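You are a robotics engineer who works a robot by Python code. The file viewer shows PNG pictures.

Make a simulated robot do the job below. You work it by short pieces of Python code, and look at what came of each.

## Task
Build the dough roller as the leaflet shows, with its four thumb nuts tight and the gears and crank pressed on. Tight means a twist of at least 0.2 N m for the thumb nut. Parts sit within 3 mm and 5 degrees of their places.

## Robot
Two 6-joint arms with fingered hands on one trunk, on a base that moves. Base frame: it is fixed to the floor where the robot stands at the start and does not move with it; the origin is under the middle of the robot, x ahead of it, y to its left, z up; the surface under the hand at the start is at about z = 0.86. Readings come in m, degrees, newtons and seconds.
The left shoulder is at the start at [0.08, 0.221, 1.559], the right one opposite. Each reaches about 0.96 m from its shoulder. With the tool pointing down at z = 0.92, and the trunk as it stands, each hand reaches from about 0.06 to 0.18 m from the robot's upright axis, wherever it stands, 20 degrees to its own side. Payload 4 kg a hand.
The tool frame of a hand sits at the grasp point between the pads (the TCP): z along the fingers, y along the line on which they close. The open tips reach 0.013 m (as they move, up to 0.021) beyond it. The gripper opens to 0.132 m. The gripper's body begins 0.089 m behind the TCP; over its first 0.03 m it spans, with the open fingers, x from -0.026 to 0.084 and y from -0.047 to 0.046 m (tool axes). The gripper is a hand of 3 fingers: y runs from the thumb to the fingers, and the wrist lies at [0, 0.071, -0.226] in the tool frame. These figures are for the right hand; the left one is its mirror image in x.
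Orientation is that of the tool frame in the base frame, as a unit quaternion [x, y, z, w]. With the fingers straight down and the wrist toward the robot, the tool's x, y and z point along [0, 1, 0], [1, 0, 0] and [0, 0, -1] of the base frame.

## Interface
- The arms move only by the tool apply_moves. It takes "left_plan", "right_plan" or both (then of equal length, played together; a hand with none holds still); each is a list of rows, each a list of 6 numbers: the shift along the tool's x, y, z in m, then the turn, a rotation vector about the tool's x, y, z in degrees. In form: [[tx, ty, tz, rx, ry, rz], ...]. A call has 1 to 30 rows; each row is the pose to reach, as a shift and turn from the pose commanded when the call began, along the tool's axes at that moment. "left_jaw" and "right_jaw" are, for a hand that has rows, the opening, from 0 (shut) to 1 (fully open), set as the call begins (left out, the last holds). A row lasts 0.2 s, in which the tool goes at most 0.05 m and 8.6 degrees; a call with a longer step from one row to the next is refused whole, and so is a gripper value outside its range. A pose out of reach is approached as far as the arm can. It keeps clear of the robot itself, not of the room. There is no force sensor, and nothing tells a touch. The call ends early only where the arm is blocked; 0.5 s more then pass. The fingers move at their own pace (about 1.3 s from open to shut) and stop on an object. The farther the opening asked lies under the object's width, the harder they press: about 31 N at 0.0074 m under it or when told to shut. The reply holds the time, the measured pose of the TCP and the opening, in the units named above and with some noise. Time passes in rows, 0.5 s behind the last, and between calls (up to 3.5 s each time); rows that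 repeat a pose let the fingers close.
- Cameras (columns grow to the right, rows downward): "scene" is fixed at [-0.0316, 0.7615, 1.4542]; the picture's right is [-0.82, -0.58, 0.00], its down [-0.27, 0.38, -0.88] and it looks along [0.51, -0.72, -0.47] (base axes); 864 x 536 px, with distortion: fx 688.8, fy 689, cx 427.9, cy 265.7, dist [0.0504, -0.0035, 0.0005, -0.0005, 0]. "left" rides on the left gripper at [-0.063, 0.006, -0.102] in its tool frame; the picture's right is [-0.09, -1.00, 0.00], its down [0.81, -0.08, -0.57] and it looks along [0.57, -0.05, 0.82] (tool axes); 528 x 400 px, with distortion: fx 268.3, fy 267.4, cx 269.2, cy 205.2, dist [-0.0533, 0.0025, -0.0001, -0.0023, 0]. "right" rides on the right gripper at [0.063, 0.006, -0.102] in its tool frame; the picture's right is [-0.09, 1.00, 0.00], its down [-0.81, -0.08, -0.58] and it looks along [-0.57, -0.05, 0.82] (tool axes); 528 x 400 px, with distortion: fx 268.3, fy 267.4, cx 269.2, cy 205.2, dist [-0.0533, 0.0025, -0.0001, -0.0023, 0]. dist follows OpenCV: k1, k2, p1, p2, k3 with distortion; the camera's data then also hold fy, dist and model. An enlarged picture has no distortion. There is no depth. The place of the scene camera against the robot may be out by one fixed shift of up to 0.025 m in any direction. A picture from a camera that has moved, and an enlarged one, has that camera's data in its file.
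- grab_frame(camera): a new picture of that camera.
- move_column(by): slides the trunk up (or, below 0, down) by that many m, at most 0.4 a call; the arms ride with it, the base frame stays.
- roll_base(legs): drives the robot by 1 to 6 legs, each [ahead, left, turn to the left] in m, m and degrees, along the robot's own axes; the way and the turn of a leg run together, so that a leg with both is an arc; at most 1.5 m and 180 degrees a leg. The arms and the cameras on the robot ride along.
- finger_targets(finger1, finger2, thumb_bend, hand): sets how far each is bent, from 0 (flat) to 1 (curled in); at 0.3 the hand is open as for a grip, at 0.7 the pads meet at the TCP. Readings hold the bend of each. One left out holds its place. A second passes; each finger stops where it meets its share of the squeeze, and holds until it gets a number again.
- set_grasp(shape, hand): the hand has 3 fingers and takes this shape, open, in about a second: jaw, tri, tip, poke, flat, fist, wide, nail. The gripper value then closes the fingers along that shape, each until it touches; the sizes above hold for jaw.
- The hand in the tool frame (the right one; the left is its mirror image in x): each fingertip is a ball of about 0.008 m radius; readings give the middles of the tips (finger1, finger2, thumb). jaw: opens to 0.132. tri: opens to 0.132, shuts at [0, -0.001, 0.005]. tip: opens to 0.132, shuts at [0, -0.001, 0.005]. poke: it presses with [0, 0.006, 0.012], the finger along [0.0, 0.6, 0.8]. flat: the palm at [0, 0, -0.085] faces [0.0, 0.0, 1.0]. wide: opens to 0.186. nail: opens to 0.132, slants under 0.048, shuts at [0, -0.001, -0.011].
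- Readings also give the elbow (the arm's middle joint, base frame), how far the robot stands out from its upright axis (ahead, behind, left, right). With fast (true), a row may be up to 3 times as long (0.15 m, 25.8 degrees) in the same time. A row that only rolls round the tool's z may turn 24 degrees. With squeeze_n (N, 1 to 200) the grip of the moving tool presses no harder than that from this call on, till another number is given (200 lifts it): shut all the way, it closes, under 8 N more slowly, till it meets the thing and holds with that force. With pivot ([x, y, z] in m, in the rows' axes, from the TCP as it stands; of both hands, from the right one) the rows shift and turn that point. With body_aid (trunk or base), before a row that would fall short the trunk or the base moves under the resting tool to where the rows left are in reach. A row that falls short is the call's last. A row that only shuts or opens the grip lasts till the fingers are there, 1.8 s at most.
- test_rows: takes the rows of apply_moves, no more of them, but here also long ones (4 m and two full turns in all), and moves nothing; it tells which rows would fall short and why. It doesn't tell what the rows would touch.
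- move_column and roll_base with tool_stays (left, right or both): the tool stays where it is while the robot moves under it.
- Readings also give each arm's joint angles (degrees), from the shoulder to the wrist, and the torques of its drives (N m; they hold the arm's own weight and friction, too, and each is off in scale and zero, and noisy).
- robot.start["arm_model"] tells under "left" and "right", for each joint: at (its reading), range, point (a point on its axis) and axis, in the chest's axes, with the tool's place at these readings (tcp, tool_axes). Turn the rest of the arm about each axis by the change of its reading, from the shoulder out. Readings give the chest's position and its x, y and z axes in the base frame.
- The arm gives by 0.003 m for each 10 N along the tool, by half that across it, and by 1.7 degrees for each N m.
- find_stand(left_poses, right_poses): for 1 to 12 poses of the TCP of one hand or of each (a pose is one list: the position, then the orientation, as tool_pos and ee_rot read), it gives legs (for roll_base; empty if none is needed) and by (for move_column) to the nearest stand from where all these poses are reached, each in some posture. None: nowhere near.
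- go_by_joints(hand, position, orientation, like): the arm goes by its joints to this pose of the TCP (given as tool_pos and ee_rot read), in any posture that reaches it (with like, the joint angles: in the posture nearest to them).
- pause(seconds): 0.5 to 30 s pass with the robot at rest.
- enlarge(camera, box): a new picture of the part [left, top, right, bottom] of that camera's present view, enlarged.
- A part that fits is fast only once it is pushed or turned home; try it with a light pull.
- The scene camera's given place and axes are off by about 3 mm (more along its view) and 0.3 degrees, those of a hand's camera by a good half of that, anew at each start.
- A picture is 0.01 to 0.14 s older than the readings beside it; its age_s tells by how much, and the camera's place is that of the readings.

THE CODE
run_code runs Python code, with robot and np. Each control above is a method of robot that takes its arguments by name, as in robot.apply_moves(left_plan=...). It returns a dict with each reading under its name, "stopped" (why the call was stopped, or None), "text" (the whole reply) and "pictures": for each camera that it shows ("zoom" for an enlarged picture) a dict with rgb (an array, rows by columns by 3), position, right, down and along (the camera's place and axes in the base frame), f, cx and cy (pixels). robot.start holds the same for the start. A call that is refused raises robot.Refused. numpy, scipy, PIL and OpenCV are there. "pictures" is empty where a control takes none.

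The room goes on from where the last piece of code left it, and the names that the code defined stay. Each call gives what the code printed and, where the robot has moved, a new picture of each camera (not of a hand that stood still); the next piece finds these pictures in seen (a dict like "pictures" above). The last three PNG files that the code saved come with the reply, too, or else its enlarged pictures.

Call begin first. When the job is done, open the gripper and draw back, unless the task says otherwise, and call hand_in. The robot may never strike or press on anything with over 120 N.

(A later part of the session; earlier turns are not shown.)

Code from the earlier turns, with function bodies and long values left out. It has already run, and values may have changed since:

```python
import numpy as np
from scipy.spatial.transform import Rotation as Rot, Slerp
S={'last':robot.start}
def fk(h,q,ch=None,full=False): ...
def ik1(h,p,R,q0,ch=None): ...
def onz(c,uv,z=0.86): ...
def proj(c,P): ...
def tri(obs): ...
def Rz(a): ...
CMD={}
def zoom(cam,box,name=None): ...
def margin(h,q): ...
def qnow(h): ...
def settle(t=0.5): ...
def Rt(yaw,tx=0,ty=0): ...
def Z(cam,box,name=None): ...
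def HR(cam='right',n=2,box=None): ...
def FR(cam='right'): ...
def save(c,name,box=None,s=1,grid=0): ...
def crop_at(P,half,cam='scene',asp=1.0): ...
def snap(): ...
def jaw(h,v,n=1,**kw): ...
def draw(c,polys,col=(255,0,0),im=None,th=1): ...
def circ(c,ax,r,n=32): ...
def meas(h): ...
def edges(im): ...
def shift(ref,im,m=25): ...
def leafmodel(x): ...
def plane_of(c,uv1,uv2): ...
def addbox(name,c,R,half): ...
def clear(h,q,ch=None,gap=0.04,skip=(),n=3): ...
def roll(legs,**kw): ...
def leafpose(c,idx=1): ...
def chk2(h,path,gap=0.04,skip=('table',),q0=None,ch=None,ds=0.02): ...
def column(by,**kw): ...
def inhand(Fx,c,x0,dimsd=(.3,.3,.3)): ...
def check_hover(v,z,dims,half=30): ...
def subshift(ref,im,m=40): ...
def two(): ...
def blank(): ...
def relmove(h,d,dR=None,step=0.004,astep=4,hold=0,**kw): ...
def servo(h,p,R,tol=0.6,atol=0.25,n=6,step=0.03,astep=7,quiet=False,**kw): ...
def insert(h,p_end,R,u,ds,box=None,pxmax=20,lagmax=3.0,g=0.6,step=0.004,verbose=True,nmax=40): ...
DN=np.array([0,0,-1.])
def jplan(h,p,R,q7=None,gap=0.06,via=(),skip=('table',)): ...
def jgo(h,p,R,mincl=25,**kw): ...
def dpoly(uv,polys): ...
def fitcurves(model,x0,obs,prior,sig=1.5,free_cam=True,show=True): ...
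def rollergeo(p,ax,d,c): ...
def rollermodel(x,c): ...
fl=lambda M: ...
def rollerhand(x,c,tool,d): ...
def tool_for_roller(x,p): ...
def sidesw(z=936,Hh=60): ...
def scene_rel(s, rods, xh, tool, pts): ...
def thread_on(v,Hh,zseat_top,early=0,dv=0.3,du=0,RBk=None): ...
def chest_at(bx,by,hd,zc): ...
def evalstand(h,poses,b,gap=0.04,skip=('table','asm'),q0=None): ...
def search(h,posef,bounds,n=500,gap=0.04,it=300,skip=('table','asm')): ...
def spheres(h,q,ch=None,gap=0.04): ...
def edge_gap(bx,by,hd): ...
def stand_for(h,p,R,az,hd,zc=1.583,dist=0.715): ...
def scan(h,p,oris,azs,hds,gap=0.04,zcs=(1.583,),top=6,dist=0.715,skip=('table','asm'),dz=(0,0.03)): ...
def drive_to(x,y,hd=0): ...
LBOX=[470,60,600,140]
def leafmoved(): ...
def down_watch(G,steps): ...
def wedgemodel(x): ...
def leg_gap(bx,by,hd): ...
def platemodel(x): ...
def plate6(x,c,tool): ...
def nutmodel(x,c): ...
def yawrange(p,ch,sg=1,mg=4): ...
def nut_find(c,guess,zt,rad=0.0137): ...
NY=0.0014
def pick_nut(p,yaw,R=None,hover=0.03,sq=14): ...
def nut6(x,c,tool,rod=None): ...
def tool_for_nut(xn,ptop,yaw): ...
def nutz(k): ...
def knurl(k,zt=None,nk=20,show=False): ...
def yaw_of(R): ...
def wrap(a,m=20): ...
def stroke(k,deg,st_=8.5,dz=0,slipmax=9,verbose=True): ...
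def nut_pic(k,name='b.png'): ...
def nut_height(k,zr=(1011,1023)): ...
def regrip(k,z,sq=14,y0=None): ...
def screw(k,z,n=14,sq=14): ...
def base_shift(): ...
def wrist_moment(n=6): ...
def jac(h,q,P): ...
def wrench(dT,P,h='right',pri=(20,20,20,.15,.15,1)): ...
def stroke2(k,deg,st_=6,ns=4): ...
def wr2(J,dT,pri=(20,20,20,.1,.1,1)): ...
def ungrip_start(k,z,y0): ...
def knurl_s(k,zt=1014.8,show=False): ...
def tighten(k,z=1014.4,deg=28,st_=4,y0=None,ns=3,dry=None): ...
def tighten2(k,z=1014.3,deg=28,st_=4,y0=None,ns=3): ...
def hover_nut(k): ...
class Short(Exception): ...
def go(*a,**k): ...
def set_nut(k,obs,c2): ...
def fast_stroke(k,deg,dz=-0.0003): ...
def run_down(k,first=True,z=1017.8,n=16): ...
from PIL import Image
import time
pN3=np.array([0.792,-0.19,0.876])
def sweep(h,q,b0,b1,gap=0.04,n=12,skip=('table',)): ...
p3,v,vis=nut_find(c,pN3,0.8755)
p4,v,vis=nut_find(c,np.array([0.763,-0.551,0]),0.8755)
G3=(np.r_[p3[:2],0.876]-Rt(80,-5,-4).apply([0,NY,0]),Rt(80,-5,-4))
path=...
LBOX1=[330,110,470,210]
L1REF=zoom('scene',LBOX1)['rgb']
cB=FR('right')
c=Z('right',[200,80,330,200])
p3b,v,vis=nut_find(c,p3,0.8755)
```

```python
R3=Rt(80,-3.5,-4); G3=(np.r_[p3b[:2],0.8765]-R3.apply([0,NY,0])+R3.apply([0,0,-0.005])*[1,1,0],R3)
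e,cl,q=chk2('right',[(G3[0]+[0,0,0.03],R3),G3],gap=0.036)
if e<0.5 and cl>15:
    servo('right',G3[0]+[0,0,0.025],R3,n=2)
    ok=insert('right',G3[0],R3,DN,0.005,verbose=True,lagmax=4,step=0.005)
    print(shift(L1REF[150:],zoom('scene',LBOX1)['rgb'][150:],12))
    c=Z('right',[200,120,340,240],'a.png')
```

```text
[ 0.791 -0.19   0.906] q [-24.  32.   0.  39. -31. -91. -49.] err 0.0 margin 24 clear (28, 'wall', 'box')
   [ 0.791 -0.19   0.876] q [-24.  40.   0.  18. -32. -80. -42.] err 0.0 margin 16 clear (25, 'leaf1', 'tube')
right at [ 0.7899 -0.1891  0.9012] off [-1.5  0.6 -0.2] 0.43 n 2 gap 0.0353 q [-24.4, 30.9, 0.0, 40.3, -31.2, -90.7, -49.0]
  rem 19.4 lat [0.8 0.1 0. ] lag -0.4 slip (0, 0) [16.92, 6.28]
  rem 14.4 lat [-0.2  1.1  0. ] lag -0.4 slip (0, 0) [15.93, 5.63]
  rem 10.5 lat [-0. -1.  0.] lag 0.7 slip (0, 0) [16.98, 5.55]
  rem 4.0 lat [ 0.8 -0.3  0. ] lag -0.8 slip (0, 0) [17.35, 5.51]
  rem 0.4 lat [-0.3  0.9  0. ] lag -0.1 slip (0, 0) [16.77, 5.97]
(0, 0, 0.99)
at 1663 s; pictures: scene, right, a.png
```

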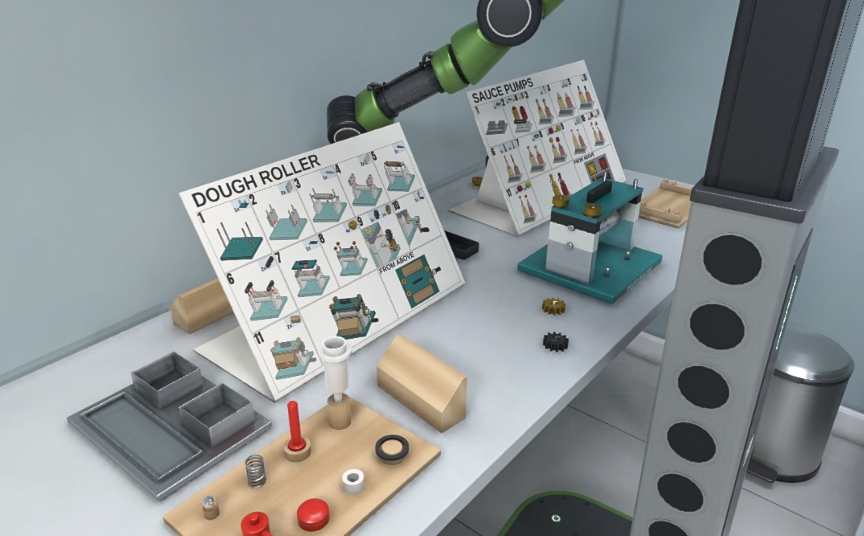

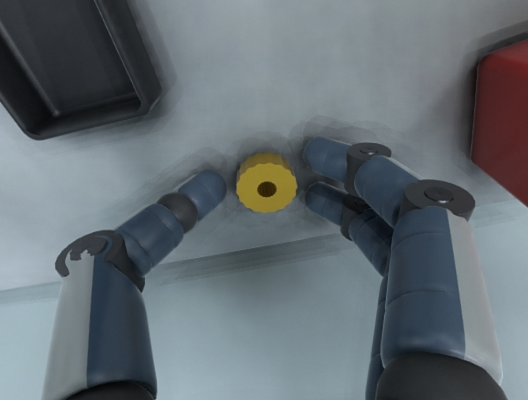

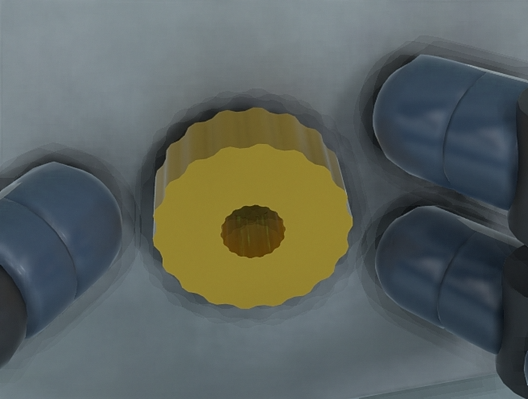

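```python
print('gap',jaw('right',0,squeeze_n=14)); settle()
pG,RG=meas('right'); CMD['right']=(pG,RG); GR3=(pG,RG)
relmove('right',[0,0,0.03],step=0.006); print(S['last']['right_finger_gap'])
c=Z('right',[200,120,340,240],'a.png')
back=[path[1],path[0],(np.array((0.70,-0.26,1.09)),Rt(80,-5,-30))]
e,cl,q=chk2('right',back)
if e<0.5 and cl>20: go('right',back,step=0.025)
print(S['last']['right_finger_gap'])
```

```text
gap 0.0185
0.0183
   [ 0.775 -0.22   0.95 ] q [-22.  19.   0.  67. -33. -99. -56.] err 0.0 margin 16 clear (29, 'leaf1', 'cone')
   [ 0.75 -0.25  1.  ] q [ -22.    9.    0.   89.  -38. -103.  -60.] err 0.0 margin 12 clear (48, 'leaf1', 'wrist')
   [ 0.7  -0.26  1.09] q [ -29.   -4.    0.  115.  -47. -107.  -57.] err 0.0 margin 8 clear (55, 'leaf2', 'fing')
right at [ 0.7006 -0.2599  1.0898] err mm [ 0.6  0.1 -0.2] deg [-0.2 -0.1  0.2] gap 0.0183 q [-28.9, -4.6, 0.0, 115.4, -47.6, -106.9, -57.4]
0.0183
at 1669 s; pictures: scene, right, a.png
```

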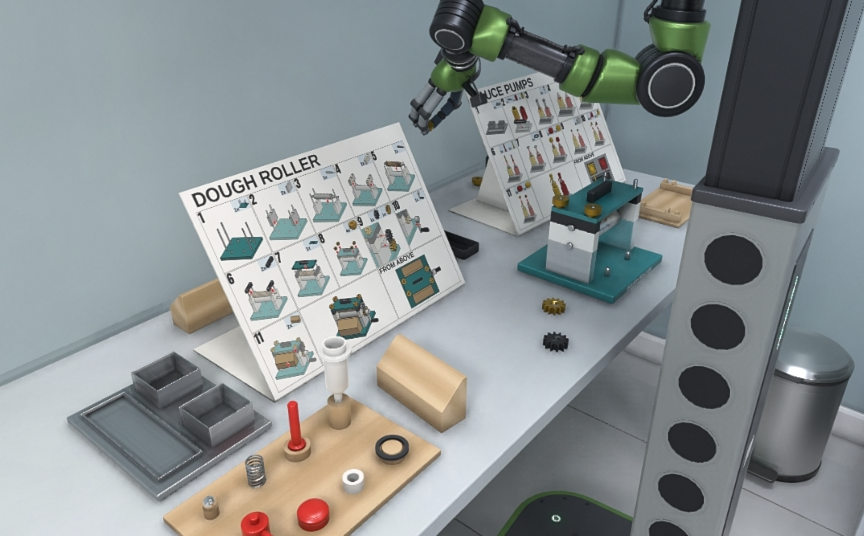

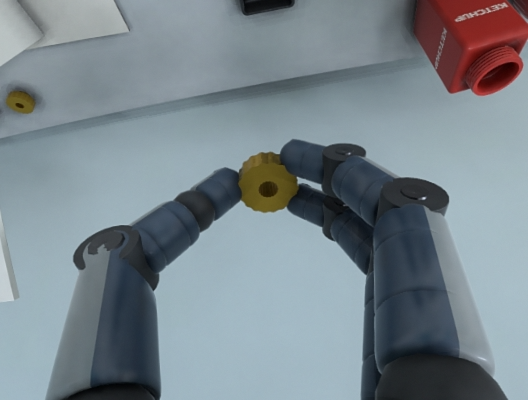

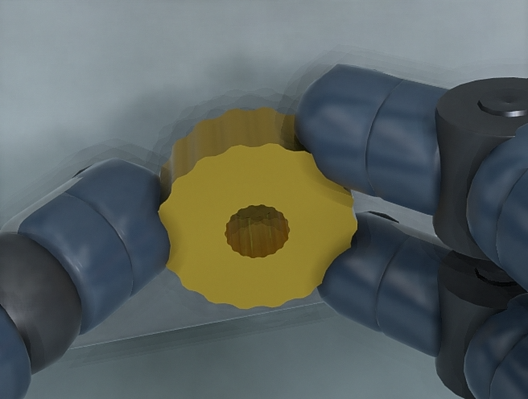

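```python
drive_to(-0.09,-0.14,0)
drive_to(-0.06,0.08,0)
addbox('gold',[0.363,-0.1415,0.866],Rz(0),[0.02,0.02,0.006]); addbox('black',[0.312,-0.05,0.866],Rz(0),[0.02,0.02,0.006])
Rp=Rz(20)*GR3[1]; pS=np.array([0.43,-0.07,GR3[0][2]+0.0003])
pathS=[(pS+[0,0,0.12],Rt(95,-4,-12)),(pS+[0,0,0.03],Rp),(pS,Rp)]
print(chk2('right',pathS)); blank()
```

```text
edge 0.365 leg 0.36
None [] [-0.0932, -0.1375, 0.3] [0.582, 0.29, 0.465, 0.317] [-0.0879, -0.1382, 1.5809]
edge 0.353 leg 0.58
None [] [-0.0585, 0.0775, 0.1] [0.579, 0.29, 0.464, 0.317] [-0.0557, 0.0791, 1.5806]
   [ 0.43  -0.07   0.997] q [-19.  -0.   0.  99. -38. -96. -77.] err 0.0 margin 10 clear (92, 'asm', 'fing')
   [ 0.43  -0.07   0.907] q [-18.   5.   0.  79. -37. -87. -77.] err 0.0 margin 21 clear (56, 'gold', 'tip')
   [ 0.43  -0.07   0.877] q [-18.   6.   0.  72. -37. -83. -74.] err 0.0 margin 30 clear (45, 'gold', 'fing')
(np.float64(2.7195297818103963e-11), 45, array([-17.997 ,   6.327 ,   0.    ,  71.937 , -36.8359, -82.5497, -74.1972]))
at 1675 s; pictures: scene, right, left, z.png
```

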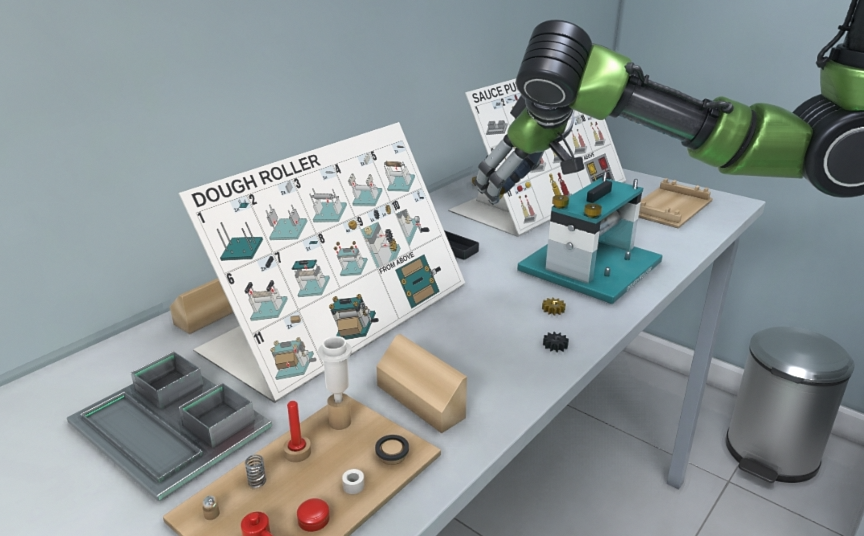

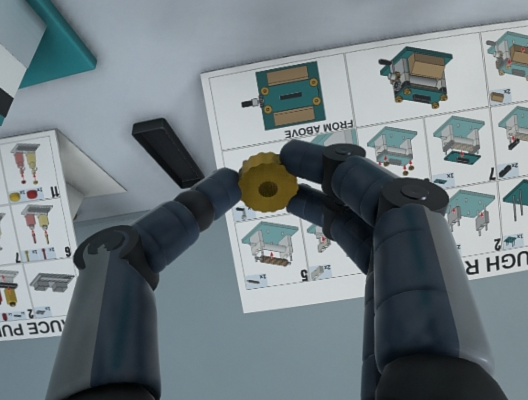

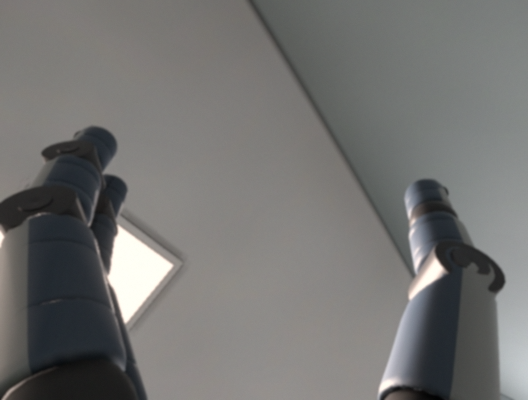

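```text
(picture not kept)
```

```python
CMD['right']=meas('right'); go('right',pathS[:2],step=0.025); servo('right',pS+[0,0,0.012],Rp,n=2)
insert('right',pS,Rp,DN,0.003,verbose=True,lagmax=2.5)
s=crop_at(pS,40); save(s,'b.png')
jaw('right',0.27); CMD['right']=meas('right'); relmove('right',[0,0,0.035],step=0.01)
c=Z('right',[200,80,330,200],'a.png'); N3,v,vis=nut_find(c,pS,0.8755); print(N3,v)
```

```text
right at [ 0.432  -0.0693  0.9073] err mm [2.  0.7 0.3] deg [-0.   0.2  0.2] gap 0.0188 q [-18.1, 4.6, 0.0, 79.3, -36.5, -87.0, -77.6]
right at [ 0.4299 -0.0697  0.8891] off [-0.1  0.3  0.2] 0.31 n 2 gap 0.0189 q [-18.2, 5.2, 0.0, 75.7, -36.7, -84.7, -75.8]
  rem 8.2 lat [ 0.1 -0.3  0. ] lag -1.0 slip (0, 0) [9.88, 6.64]
  rem 4.3 lat [0.7 0.6 0. ] lag -1.9 slip (0, 0) [9.43, 7.17]
  rem 2.4 lat [0.8 0.8 0. ] lag -0.8 slip (0, 0) [10.05, 6.33]
  rem -1.4 lat [0.4 0.1 0. ] lag -1.9 slip (0, 0) [9.92, 6.47]
[ 0.4335 -0.08    0.8755] 0.24095258
at 1683 s; pictures: scene, right, b.png, a.png
```

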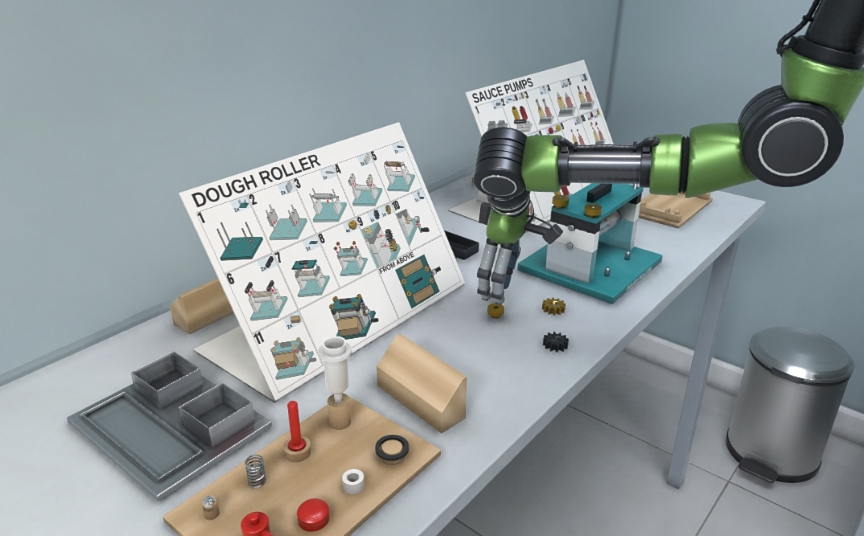

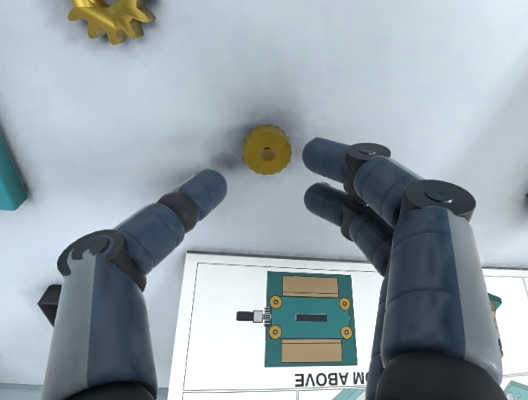

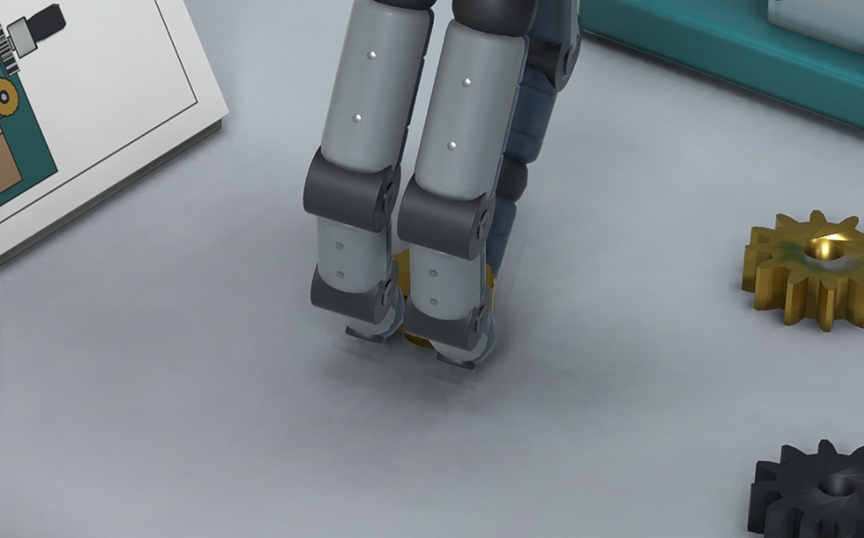

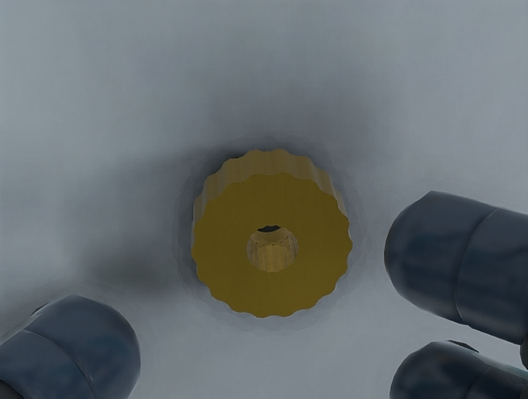

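```python
N3=onz(c,(272,248),0.8755); print(N3)
addbox('n3',[N3[0],N3[1],0.868],Rz(0),[0.014,0.014,0.008])
CMD['right']=meas('right'); go('right',[pathS[0],(np.array([0.43,-0.06,1.09]),Rt(80,-5,-30))],step=0.03)
t=time.time()
pH=np.array([0.7655,-0.6065,0.901]); pN4=np.array([0.761,-0.5504,0.8765])
oris=[(y,tx,ty) for y in (45,60,75,90) for tx in (-14,-8,-3) for ty in (-8,-4,0,4)]
oc=scan('right',pH,oris,[-60,-45,-30,-15,0],[0,15],gap=0.035,top=10,dist=0.712)
oris=[(y,tx,ty) for y in (45,60,75,90) for tx in (-10,-6,-3) for ty in (-8,-4,0,4)]
o4=scan('right',pN4,oris,[-60,-45,-30,-15,0],[0,15],gap=0.036,top=10,dist=0.715)
print(time.time()-t); blank()
```

```text
[ 0.4296 -0.0682  0.8755]
right at [ 0.4258 -0.0605  1.0919] err mm [-4.2 -0.5  1.9] deg [ 0.  -0.3 -0. ] gap 0.0353 q [-27.2, -5.7, 0.0, 116.6, -47.2, -105.4, -58.6]
24 (60, -14, -4) -45 [ 0.228 -0.    15.     1.583] edge 0.032 [(24, 'wall', 'fing'), (31, 'leaf2', 'cone')] [ 60.  39.   0.  26. -29. -58. -90.]
24 (60, -14, -4) -30 [ 0.193 -0.088  0.     1.583] edge 0.087 [(24, 'wall', 'fing'), (26, 'leaf2', 'cone')] [ 30.  39.   0.  25. -29. -64. -76.]
24 (60, -14, -4) -15 [ 0.137 -0.222  0.     1.583] edge 0.131 [(24, 'leaf2', 'cone'), (24, 'wall', 'fing')] [ 15.  39.   0.  25. -28. -70. -63.]
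24 (60, -14, -4) 0 [ 0.118 -0.366  0.     1.583] edge 0.138 [(24, 'leaf2', 'cone'), (24, 'wall', 'fing')] [  0.  40.   0.  25. -25. -76. -51.]
24 (60, -8, -8) -45 [ 0.228  0.026 15.     1.583] edge 0.033 [(24, 'leaf2', 'cone'), (25, 'wall', 'fing')] [ 60.  39.   0.  26. -37. -54. -83.]
24 (75, -14, -4) -45 [ 0.222 -0.003 15.     1.583] edge 0.037 [(24, 'wall', 'box'), (27, 'leaf2', 'cone')] [  60.   39.    0.   26.  -27.  -51. -105.]
23 (75, -14, -4) -30 [ 0.188 -0.09   0.     1.583] edge 0.092 [(23, 'leaf2', 'cone'), (24, 'wall', 'box')] [ 30.  39.   0.  25. -29. -57. -90.]
22 (60, -3, -8) -30 [ 0.208 -0.045  0.     1.583] edge 0.076 [(22, 'leaf2', 'tube'), (23, 'wall', 'fing')] [ 30.  38.   0.  25. -42. -63. -68.]
21 (75, -14, -4) 0 [ 0.113 -0.369  0.     1.583] edge 0.143 [(21, 'leaf2', 'cone'), (24, 'wall', 'box')] [  0.  40.   0.  25. -28. -70. -63.]
21 (75, -8, -4) -45 [ 0.231  0.019 15.     1.583] edge 0.031 [(21, 'wall', 'box'), (28, 'leaf2', 'cone')] [ 60.  39.   0.  26. -34. -50. -99.]
16 (60, -10, 0) -30 [ 0.226 -0.034  0.     1.583] edge 0.059 [(18, 'leaf2', 'tube'), (18, 'wall', 'wrist')] [ 30.  39.   0.  20. -34. -64. -74.]
16 (60, -10, 0) -15 [ 0.172 -0.164  0.     1.583] edge 0.102 [(16, 'leaf2', 'tube'), (18, 'wall', 'wrist')] [ 15.  40.   0.  20. -31. -71. -62.]
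15 (60, -10, 0) 0 [ 0.154 -0.304  0.     1.583] edge 0.108 [(15, 'wall', 'wrist'), (16, 'leaf2', 'tube')] [  0.  40.   0.  20. -27. -77. -50.]
14 (45, -10, -4) -30 [ 0.221 -0.028  0.     1.583] edge 0.064 [(14, 'leaf2', 'tube'), (22, 'stand2', 'cam')] [ 30.  39.   0.  20. -33. -68. -59.]
14 (75, -10, 0) -30 [ 0.219 -0.031  0.     1.583] edge 0.066 [(14, 'leaf2', 'tube'), (23, 'stand2', 'cam')] [ 30.  39.   0.  20. -35. -57. -86.]
13 (45, -6, -4) -15 [ 0.181 -0.147  0.     1.583] edge 0.094 [(13, 'wall', 'wrist'), (15, 'leaf2', 'tube')] [ 15.  39.   0.  20. -32. -77. -46.]
13 (75, -6, 0) -30 [ 0.225 -0.017  0.     1.583] edge 0.061 [(13, 'leaf2', 'tube'), (21, 'wall', 'box')] [ 30.  39.   0.  20. -40. -57. -83.]
12 (45, -10, -4) -15 [ 0.167 -0.158  0.     1.583] edge 0.107 [(12, 'leaf2', 'tube'), (22, 'stand2', 'cam')] [ 15.  40.   0.  20. -29. -74. -47.]
12 (45, -10, -4) 0 [ 0.149 -0.298  0.     1.583] edge 0.113 [(12, 'leaf2', 'tube'), (21, 'wall', 'wrist')] [  0.  40.   0.  20. -24. -80. -35.]
12 (45, -10, 0) -15 [ 0.178 -0.169  0.     1.583] edge 0.095 [(12, 'wall', 'wrist'), (19, 'leaf2', 'tube')] [ 15.  40.   0.  20. -27. -77. -50.]
18.99149990081787
at 1686 s; pictures: scene, right, z.png
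```

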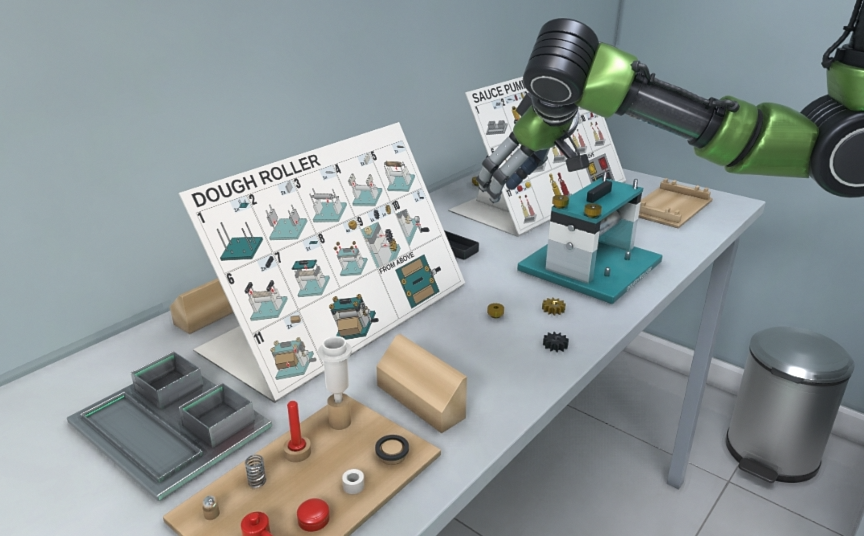

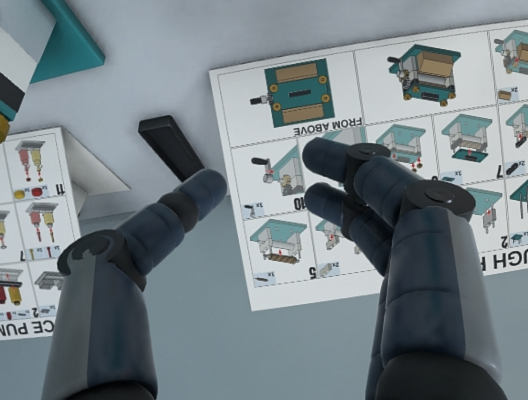

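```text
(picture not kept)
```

```python
chC=chest_at(0.208,-0.045,0,1.581)
def best_at(y,ch,zs,xs,oris,gap=0.035,q0=(10,25,0,60,-35,-80,-60)):
    out=[]
    for z in zs:
        for x in xs:
            for o in oris:
                q,e=ik1('right',np.array([x,y,z]),Rt(*o),q0,ch)
                if e<0.3 and margin('right',q)>5: out.append((clear('right',q,ch,gap,('table',))[0],x,z,o,q.round(0)))
    out.sort(key=lambda r:-r[0][0]); return out
t=time.time()
for y in (-0.30,-0.38,-0.46,-0.54,-0.606):
    o=best_at(y,chC,(0.94,0.97),(0.755,0.77,0.785),[(yw,-5,ty) for yw in (45,60,75) for ty in (-14,-8,-2)])
    print(y,*o[:3],sep='\n   ')
print(time.time()-t); blank()
```

```text
-0.3
   ((56, 'leaf2', 'palm'), 0.755, 0.94, (60, -5, -14), array([ -5.,  11.,   0.,  76., -36., -97., -52.]))
   ((56, 'leaf2', 'palm'), 0.755, 0.94, (60, -5, -8), array([  -3.,   14.,    0.,   73.,  -34., -100.,  -57.]))
   ((55, 'wall', 'fing'), 0.755, 0.94, (45, -5, -14), array([  -5.,   14.,    0.,   72.,  -33., -105.,  -39.]))
-0.38
   ((31, 'leaf2', 'neck'), 0.77, 0.94, (60, -5, -8), array([  7.,  17.,   0.,  69., -35., -93., -64.]))
   ((29, 'wall', 'wrist'), 0.77, 0.94, (45, -5, -8), array([   7.,   20.,    0.,   64.,  -32., -101.,  -50.]))
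   ((29, 'wall', 'box'), 0.785, 0.94, (75, -5, -8), array([  7.,  17.,   0.,  69., -36., -85., -76.]))
-0.46
   ((24, 'wall', 'box'), 0.77, 0.94, (75, -5, -2), array([ 17.,  22.,   0.,  62., -35., -82., -86.]))
   ((22, 'wall', 'wrist'), 0.77, 0.94, (45, -5, -8), array([ 15.,  23.,   0.,  60., -34., -95., -57.]))
   ((22, 'wall', 'box'), 0.785, 0.97, (75, -5, -8), array([ 16.,  19.,   0.,  71., -35., -83., -86.]))
-0.54
   ((28, 'wall', 'wrist'), 0.755, 0.94, (45, -5, -8), array([ 24.,  25.,   0.,  56., -35., -88., -63.]))
   ((28, 'leaf2', 'cam'), 0.755, 0.94, (75, -5, -2), array([ 25.,  24.,   0.,  58., -35., -76., -93.]))
   ((25, 'wall', 'fing'), 0.77, 0.94, (60, -5, -8), array([ 24.,  25.,   0.,  56., -36., -80., -76.]))
-0.606
   ((31, 'leaf2', 'cone'), 0.755, 0.94, (60, -5, -8), array([ 31.,  29.,   0.,  50., -37., -74., -80.]))
   ((27, 'wall', 'box'), 0.755, 0.94, (75, -5, -2), array([ 32.,  32.,   0.,  46., -36., -69., -95.]))
   ((26, 'leaf2', 'cam'), 0.755, 0.97, (45, -5, -14), array([ 30.,  26.,   0.,  60., -38., -84., -67.]))
7.658617734909058
at 1686 s; pictures: z.png
```

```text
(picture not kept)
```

```python
qT,e=ik1('right',np.array((0.70,-0.255,1.09)),Rt(80,-5,-30),[-20,20,0,100,-25,-85,-60],chC)
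print(qT,e,margin('right',qT),sweep('right',qT,(-0.06,0.08,0),(-0.09,-0.045,0)),sweep('right',qT,(-0.09,-0.045,0),(0.208,-0.045,0)))
P,Q=fk('right',qT); print(P)
e,cl,q=chk2('right',[(P,Rot.from_matrix(Q))])
if e<0.5 and cl>30:
    CMD['right']=meas('right'); go('right',(P,Rot.from_matrix(Q)),step=0.03)
    drive_to(-0.09,-0.045,0)
    print(sweep('right',qnow('right'),S['last']['robot x, y, heading'],(0.208,-0.045,0)))
    drive_to(0.208,-0.045,0)
print(meas('right')[0],clear('right',qnow('right')))
Rc=Rt(60,-5,-8); corr=[(np.array(p),Rc) for p in [(0.755,-0.28,0.97),(0.762,-0.32,0.945),(0.772,-0.38,0.94),(0.767,-0.46,0.94),(0.762,-0.54,0.94),(0.760,-0.60,0.94)]]
print(chk2('right',corr,gap=0.035)); blank()
```

```text
[-14.4832  -8.1903   0.     118.8787 -44.2739 -97.1325 -67.1907] 9.827492635230158e-13 17.867521205738157 (56, 'asm', 'tip') (54, 'leaf1', 'fing')
[ 0.4325 -0.1336  1.0905]
   [ 0.433 -0.134  1.091] q [-14.  -8.   0. 119. -44. -97. -67.] err 0.0 margin 12 clear (83, 'asm', 'fing')
right at [ 0.4308 -0.1336  1.09  ] err mm [-1.7 -0.  -0.5] deg [ 0.  -0.2  0.1] gap 0.0353 q [-14.6, -9.0, 0.0, 119.6, -44.3, -96.8, -66.9]
edge 0.373 leg 0.455
None [] [-0.0882, -0.0478, -0.1] [0.581, 0.29, 0.467, 0.305] [-0.088, -0.0435, 1.5812]
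(54, 'leaf1', 'fing')
edge 0.076 leg 0.455
None [] [0.2008, -0.0463, -0.3] [0.578, 0.29, 0.466, 0.307] [0.2051, -0.0434, 1.5815]
[ 0.6918 -0.2606  1.0892] [(57, 'leaf2', 'fing'), (60, 'leaf1', 'fing'), (138, 'asm', 'elbow')]
   [ 0.755 -0.28   0.97 ] q [  -6.   15.    0.   76.  -33. -105.  -57.] err 0.0 margin 10 clear (50, 'leaf2', 'fing')
   [ 0.762 -0.32   0.945] q [ -1.  16.   0.  70. -34. -98. -58.] err 0.0 margin 12 clear (44, 'leaf2', 'palm')
   [ 0.772 -0.38   0.94 ] q [  6.  19.   0.  65. -35. -93. -63.] err 0.0 margin 18 clear (32, 'leaf2', 'palm')
   [ 0.767 -0.46   0.94 ] q [ 15.  21.   0.  63. -36. -87. -70.] err 0.0 margin 23 clear (20, 'leaf2', 'cone')
   [ 0.762 -0.54   0.94 ] q [ 24.  25.   0.  56. -36. -80. -75.] err 0.0 margin 30 clear (21, 'leaf2', 'cone')
   [ 0.76 -0.6   0.94] q [ 29.  31.   0.  46. -37. -73. -78.] err 0.0 margin 37 clear (28, 'leaf2', 'cone')
(np.float64(1.402339346215661e-07), 20, array([ 29.3159,  31.2632,   0.    ,  45.859 , -36.8748, -73.2226, -77.5398]))
at 1692 s; pictures: scene, right, left, z.png
```

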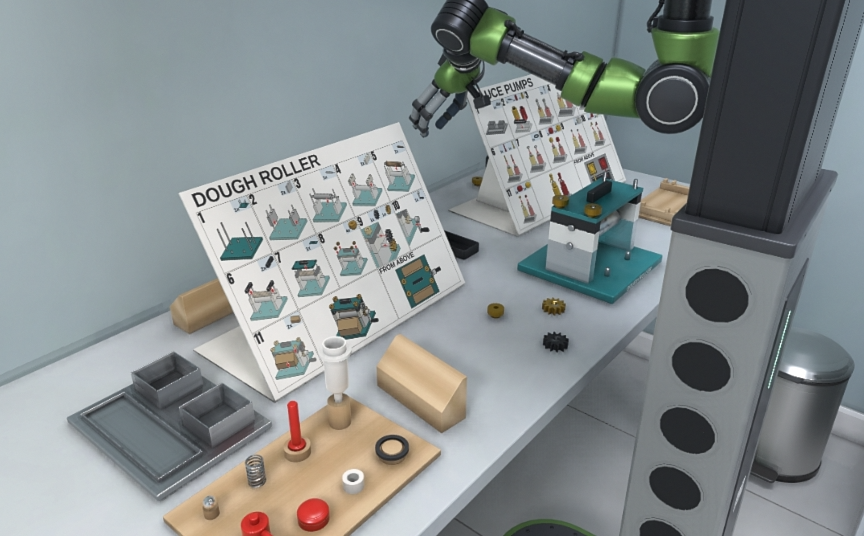

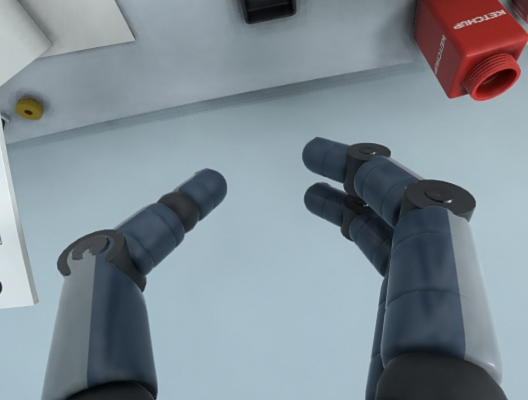

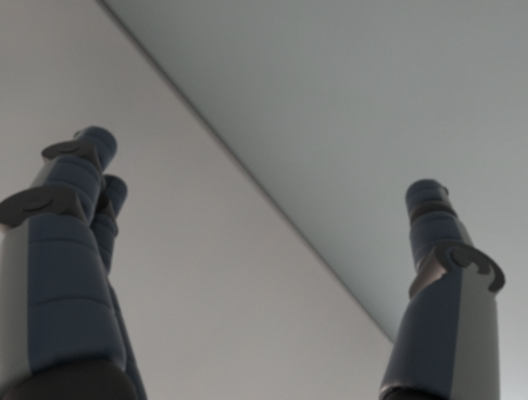

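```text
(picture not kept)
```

```python
corr=[(np.array(p),Rc) for p in [(0.755,-0.28,0.97),(0.762,-0.32,0.95),(0.774,-0.38,0.948),(0.771,-0.46,0.948),(0.765,-0.54,0.945),(0.762,-0.60,0.94)]]
e,cl,q=chk2('right',corr,gap=0.035)
LREF2=zoom('scene',[500,150,640,240])['rgb']
CMD['right']=meas('right'); go('right',corr[:2],step=0.025)
for w in corr[2:4]:
    CMD['right']=meas('right'); go('right',w,step=0.012); print(leafmoved(),clear('right',qnow('right'),None,0.035,('table',),2))
cK1=FR('right'); s=Z('scene',[420,20,620,150],'b.png'); cK1z=Z('right',[40,60,200,180],'a.png')
```

```text
[ 0.755 -0.28   0.97 ] q [  -6.   15.    0.   76.  -33. -105.  -57.] err 0.0 margin 10 clear (50, 'leaf2', 'fing')
   [ 0.762 -0.32   0.95 ] q [ -1.  16.   0.  71. -34. -99. -59.] err 0.0 margin 12 clear (43, 'leaf2', 'palm')
   [ 0.774 -0.38   0.948] q [  6.  19.   0.  67. -35. -94. -64.] err 0.0 margin 17 clear (30, 'leaf2', 'palm')
   [ 0.771 -0.46   0.948] q [ 15.  21.   0.  63. -36. -88. -70.] err 0.0 margin 22 clear (22, 'leaf2', 'cam')
   [ 0.765 -0.54   0.945] q [ 23.  26.   0.  56. -36. -80. -75.] err 0.0 margin 29 clear (27, 'leaf2', 'cam')
   [ 0.762 -0.6    0.94 ] q [ 29.  32.   0.  45. -37. -73. -77.] err 0.0 margin 36 clear (28, 'wall', 'fing')
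right at [ 0.763  -0.3196  0.9512] err mm [1.  0.4 1.2] deg [-0.   0.1  0.2] gap 0.0353 q [-1.2, 15.3, 0.0, 72.7, -34.0, -99.5, -59.3]
right at [ 0.7745 -0.3803  0.9466] err mm [ 0.5 -0.3 -1.4] deg [ 0.1 -0.1  0.2] gap 0.0353 q [5.9, 17.8, 0.0, 68.8, -34.9, -94.3, -64.3]
(0, 0, 0.94) [(27, 'leaf2', 'cam'), (38, 'wall', 'fing')]
right at [ 0.7682 -0.4606  0.949 ] err mm [-2.8 -0.6  1. ] deg [ 0.1  0.2 -0.2] gap 0.0353 q [15.1, 19.7, 0.0, 66.2, -35.7, -88.7, -71.0]
(0, 0, 1.0) [(20, 'leaf2', 'cam'), (36, 'wall', 'fing')]
at 1699 s; pictures: scene, right, b.png, a.png
```

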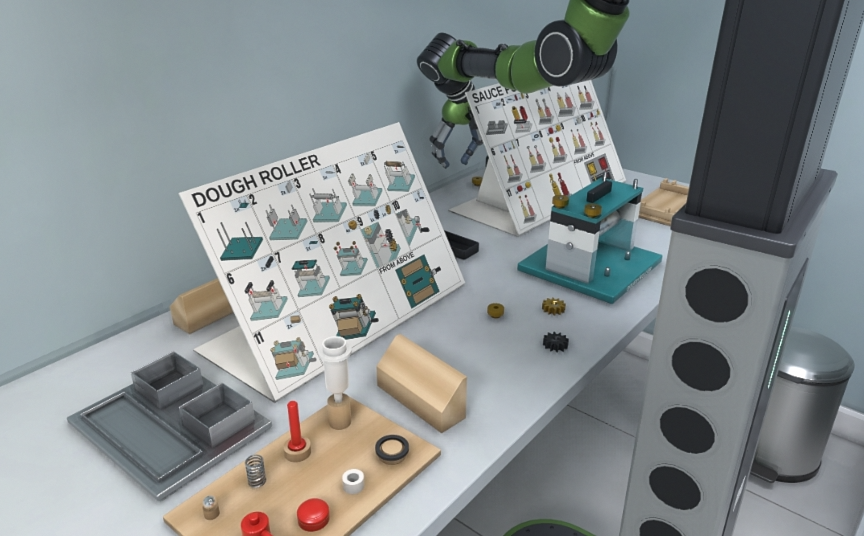

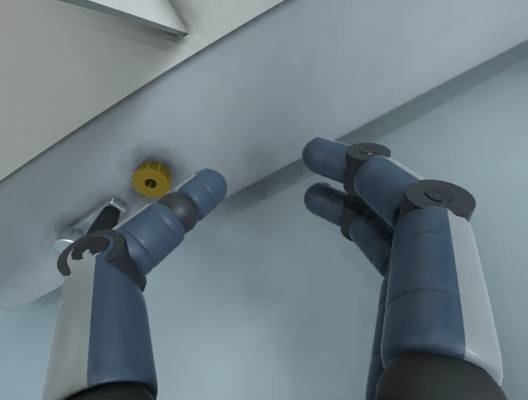

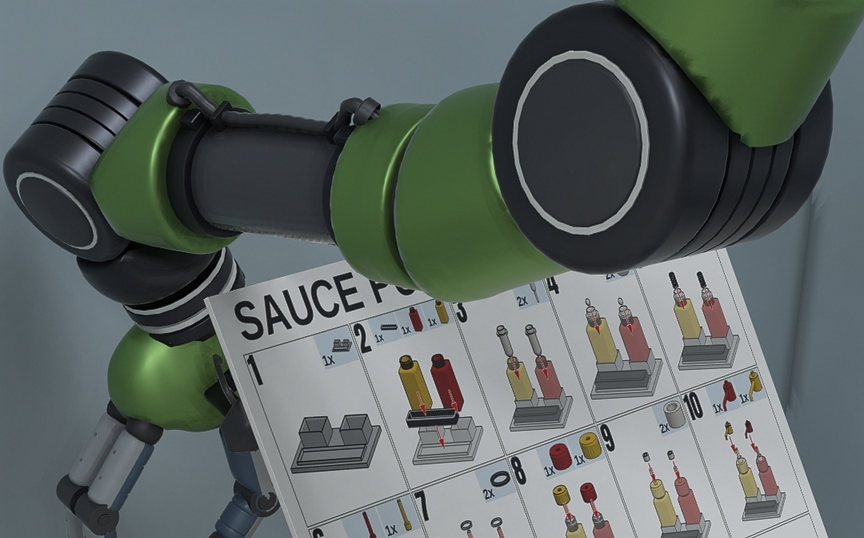

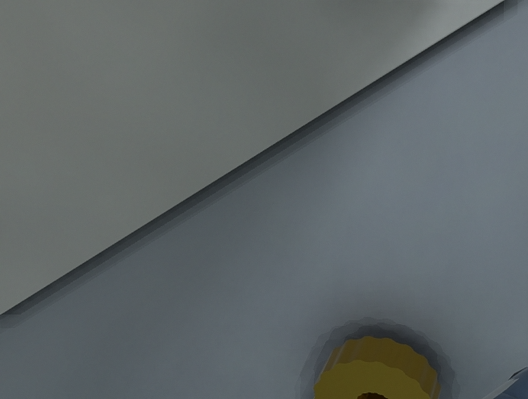

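```python
cK0=Z('right',[30,160,170,270],'b.png')
CMD['right']=meas('right'); go('right',(np.array([0.768,-0.53,0.95]),Rc),step=0.012); print(leafmoved(),clear('right',qnow('right'),None,0.035,('table',),2))
cK2=Z('right',[90,110,250,230],'a.png')
```

```text
right at [ 0.7691 -0.5298  0.951 ] err mm [1.1 0.2 1. ] deg [-0.2  0.  -0.3] gap 0.0353 q [22.3, 23.9, 0.0, 60.2, -36.2, -82.8, -75.6]
(0, 0, 0.99) [(28, 'leaf2', 'cam'), (30, 'wall', 'fing')]
at 1701 s; pictures: scene, right, b.png, a.png
```

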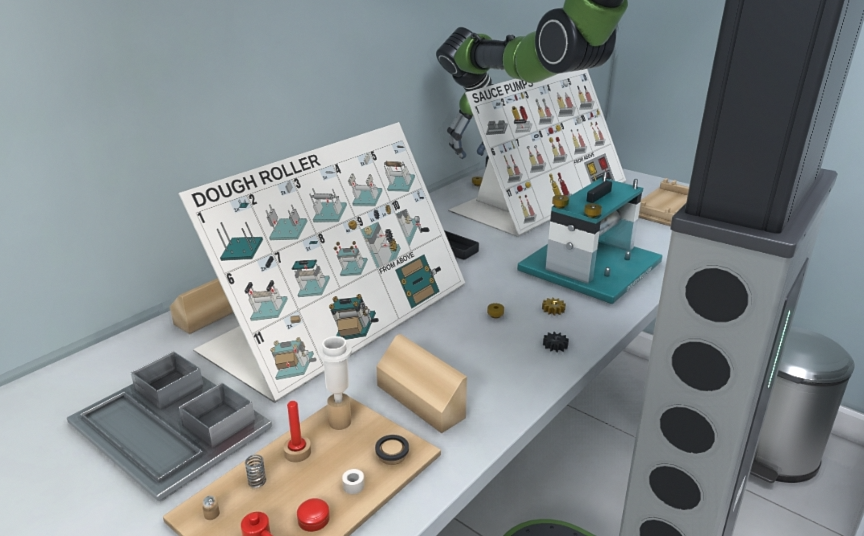

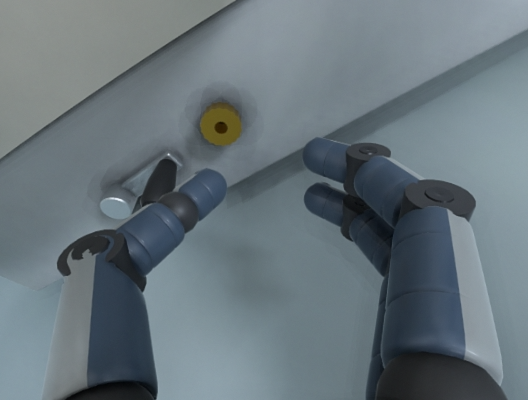

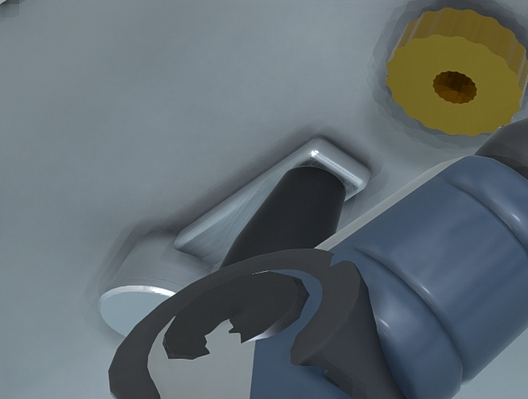

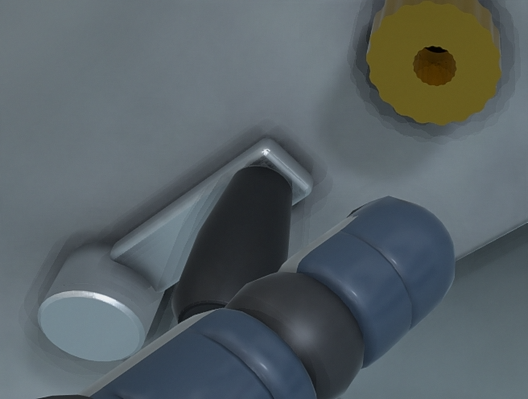

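```python
hb=onz(cK2,(266,186),0.866); print('handle base',hb,onz(cK0,(316,181),0.866))
for z in (0.90,0.905,0.91,0.915,0.92): print(z,proj(cK2,np.r_[hb[:2],z]))
print('hub top',tri([(cK2,(90,328)),(cK0,(148,315))]))
print('arm corner',tri([(cK2,(267,150)),(cK0,(315,153))]))
print('nut',tri([(cK2,(435,66)),(cK0,(455,87))]))
blank()
```

```text
handle base [ 0.7636 -0.6069  0.866 ] [ 0.7625 -0.6063  0.866 ]
0.9 [[236.4747 278.6429]]
0.905 [[231.4273 294.4803]]
0.91 [[226.1652 310.9914]]
0.915 [[220.6744 328.2202]]
0.92 [[214.9396 346.2145]]
hub top (array([ 0.7608, -0.664 ,  0.8778]), [0.7, 0.7])
arm corner (array([ 0.7575, -0.6   ,  0.8648]), [0.0, 0.0])
nut (array([ 0.7615, -0.552 ,  0.8747]), [0.2, 0.2])
at 1701 s; pictures: z.png
```

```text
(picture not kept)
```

```python
CMD['right']=meas('right'); go('right',(np.array([0.763,-0.605,0.947]),Rc),step=0.012); print(leafmoved(),clear('right',qnow('right'),None,0.035,('table',),2))
cK3=Z('right',[170,80,330,200],'a.png')
```

```text
right at [ 0.7615 -0.6045  0.9459] err mm [-1.5  0.5 -1.1] deg [ 0.2 -0.2  0.4] gap 0.0353 q [30.0, 30.1, 0.0, 49.4, -36.1, -74.3, -79.7]
(0, 0, 0.99) [(31, 'wall', 'fing'), (34, 'leaf2', 'cam')]
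at 1703 s; pictures: scene, right, a.png
```

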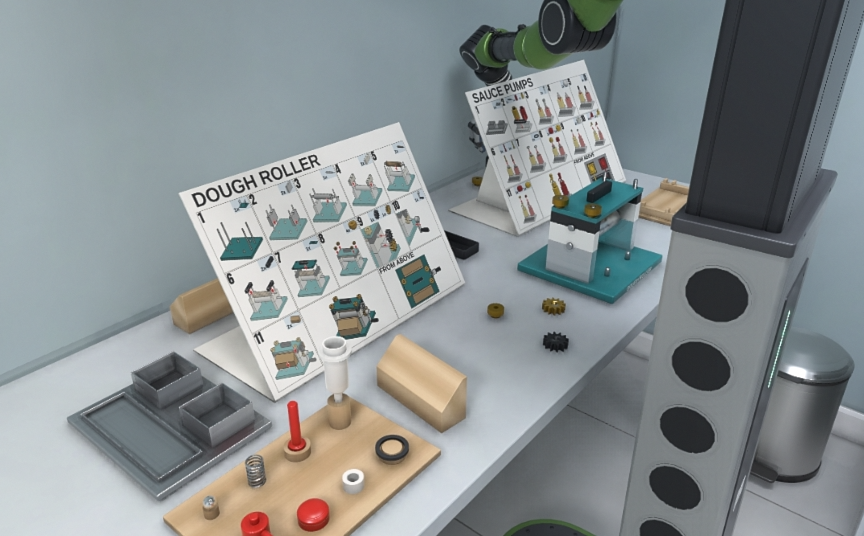

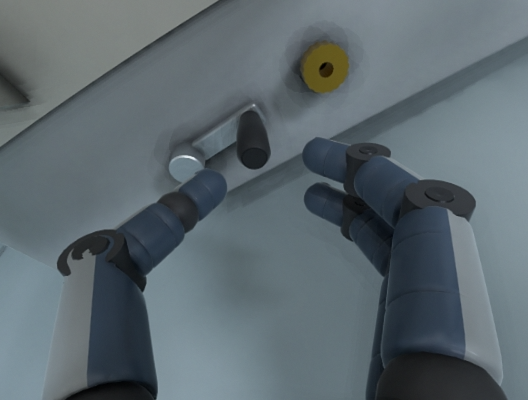

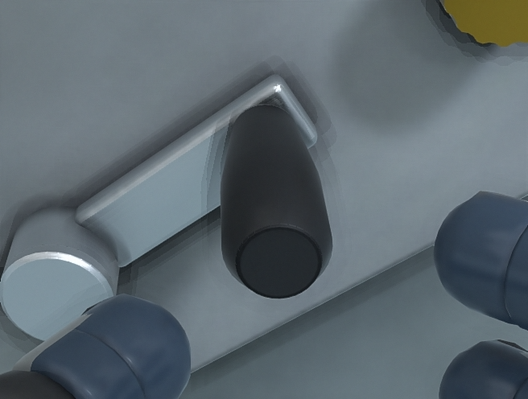

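```python
for z in (0.905,0.91,0.915,0.92): print(z,onz(cK3,(279,262),z))
print('hub top',tri([(cK2,(90,328)),(cK3,(56,301))]))
print('arm corner',tri([(cK2,(267,150)),(cK3,(277,88))]))
hx=np.array([0.7635,-0.6068]); ht=np.array([0.7608,-0.6645])
im=draw(cK3,[circ(np.r_[hx,z],[0,0,1],r) for z,r in ((0.866,0.0065),(0.885,0.0082),(0.898,0.009),(0.911,0.0065))]+[circ(np.r_[ht,z],[0,0,1],0.01) for z in (0.86,0.8775)])
save(im,'a.png')
```

```text
0.905 [ 0.7681 -0.6115  0.905 ]
0.91 [ 0.7654 -0.6098  0.91  ]
0.915 [ 0.7626 -0.6082  0.915 ]
0.92 [ 0.7598 -0.6065  0.92  ]
hub top (array([ 0.7615, -0.6641,  0.878 ]), [0.0, 0.0])
arm corner (array([ 0.7583, -0.6015,  0.8623]), [0.0, 0.0])
at 1703 s; pictures: a.png
```

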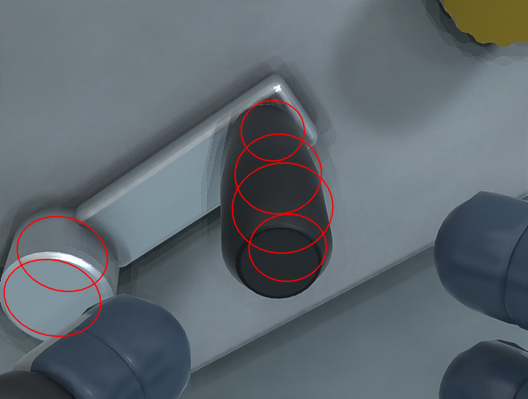

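```python
Rk=Rt(60,-4,-8); hc=np.array([0.7626,-0.6078,0.899]); GK=(hc-Rk.apply([0,0.0024,0.005]),Rk)
e,cl,q=chk2('right',[(GK[0]+[0,0,0.04],Rk),GK],gap=0.035)
if e<0.5 and cl>15:
    servo('right',GK[0]+[0,0,0.035],Rk,n=2)
    print(down_watch(GK,(0.02,0.01,0)))
cK4=Z('right',[180,100,340,220],'a.png')
```

```text
[ 0.761 -0.61   0.944] q [ 30.  32.   0.  46. -38. -74. -78.] err 0.0 margin 41 clear (28, 'wall', 'fing')
   [ 0.761 -0.61   0.904] q [ 30.  38.   0.  28. -41. -64. -70.] err 0.0 margin 26 clear (19, 'leaf2', 'cone')
right at [ 0.7611 -0.6102  0.9378] off [ 0.5 -0.3 -1. ] 0.11 n 2 gap 0.0353 q [30.0, 31.2, 0.0, 46.0, -37.8, -72.9, -77.7]
0.02 [-0.4  0.2 19.9] leaf (0, 0, 0.99) [(25, 'leaf2', 'cone'), (32, 'wall', 'fing')] [ 30.   32.3   0.   41.8 -38.4 -70.5 -75.6]
0.01 [-0.2  0.7  9.8] leaf (0, 0, 0.99) [(19, 'leaf2', 'cone'), (32, 'stand2', 'cam')] [ 30.   33.8   0.   37.1 -39.2 -68.  -73.4]
0 [ 0.  -1.3 -0.6] leaf (0, 0, 0.99) [(16, 'leaf2', 'cone'), (28, 'stand2', 'cam')] [ 30.1  36.    0.   31.3 -40.1 -65.1 -71.1]
True
at 1711 s; pictures: scene, right, a.png
```

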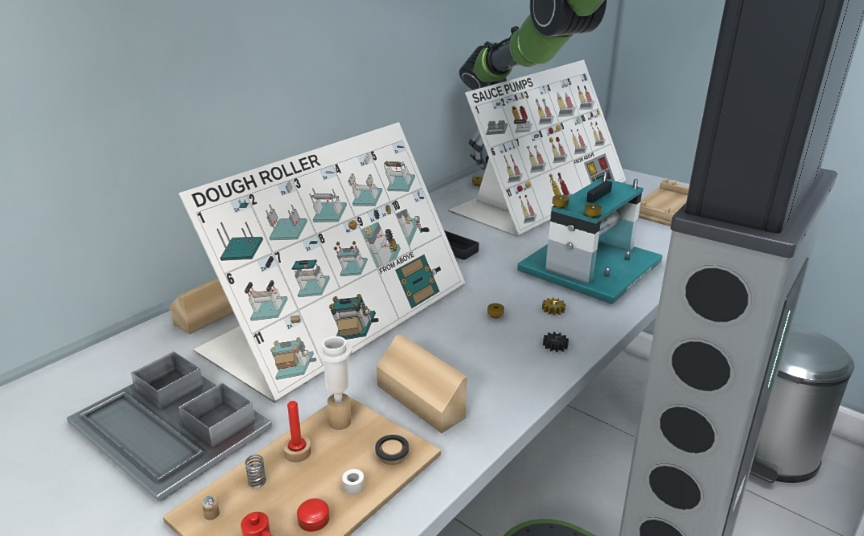

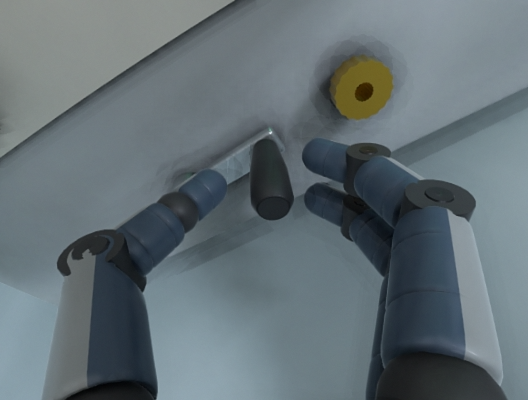

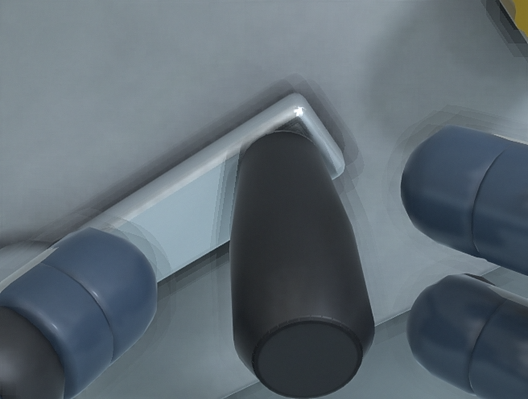

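```python
print('gap',jaw('right',0,squeeze_n=22)); settle()
GRK=meas('right'); CMD['right']=GRK; cK5=Z('right',[180,100,340,220],'b.png')
relmove('right',[0,0,0.012],step=0.004); print(S['last']['right_finger_gap'])
cK6=Z('right',[180,100,340,220],'a.png')
```

```text
gap 0.0093
0.0095
at 1714 s; pictures: scene, right, b.png, a.png
```

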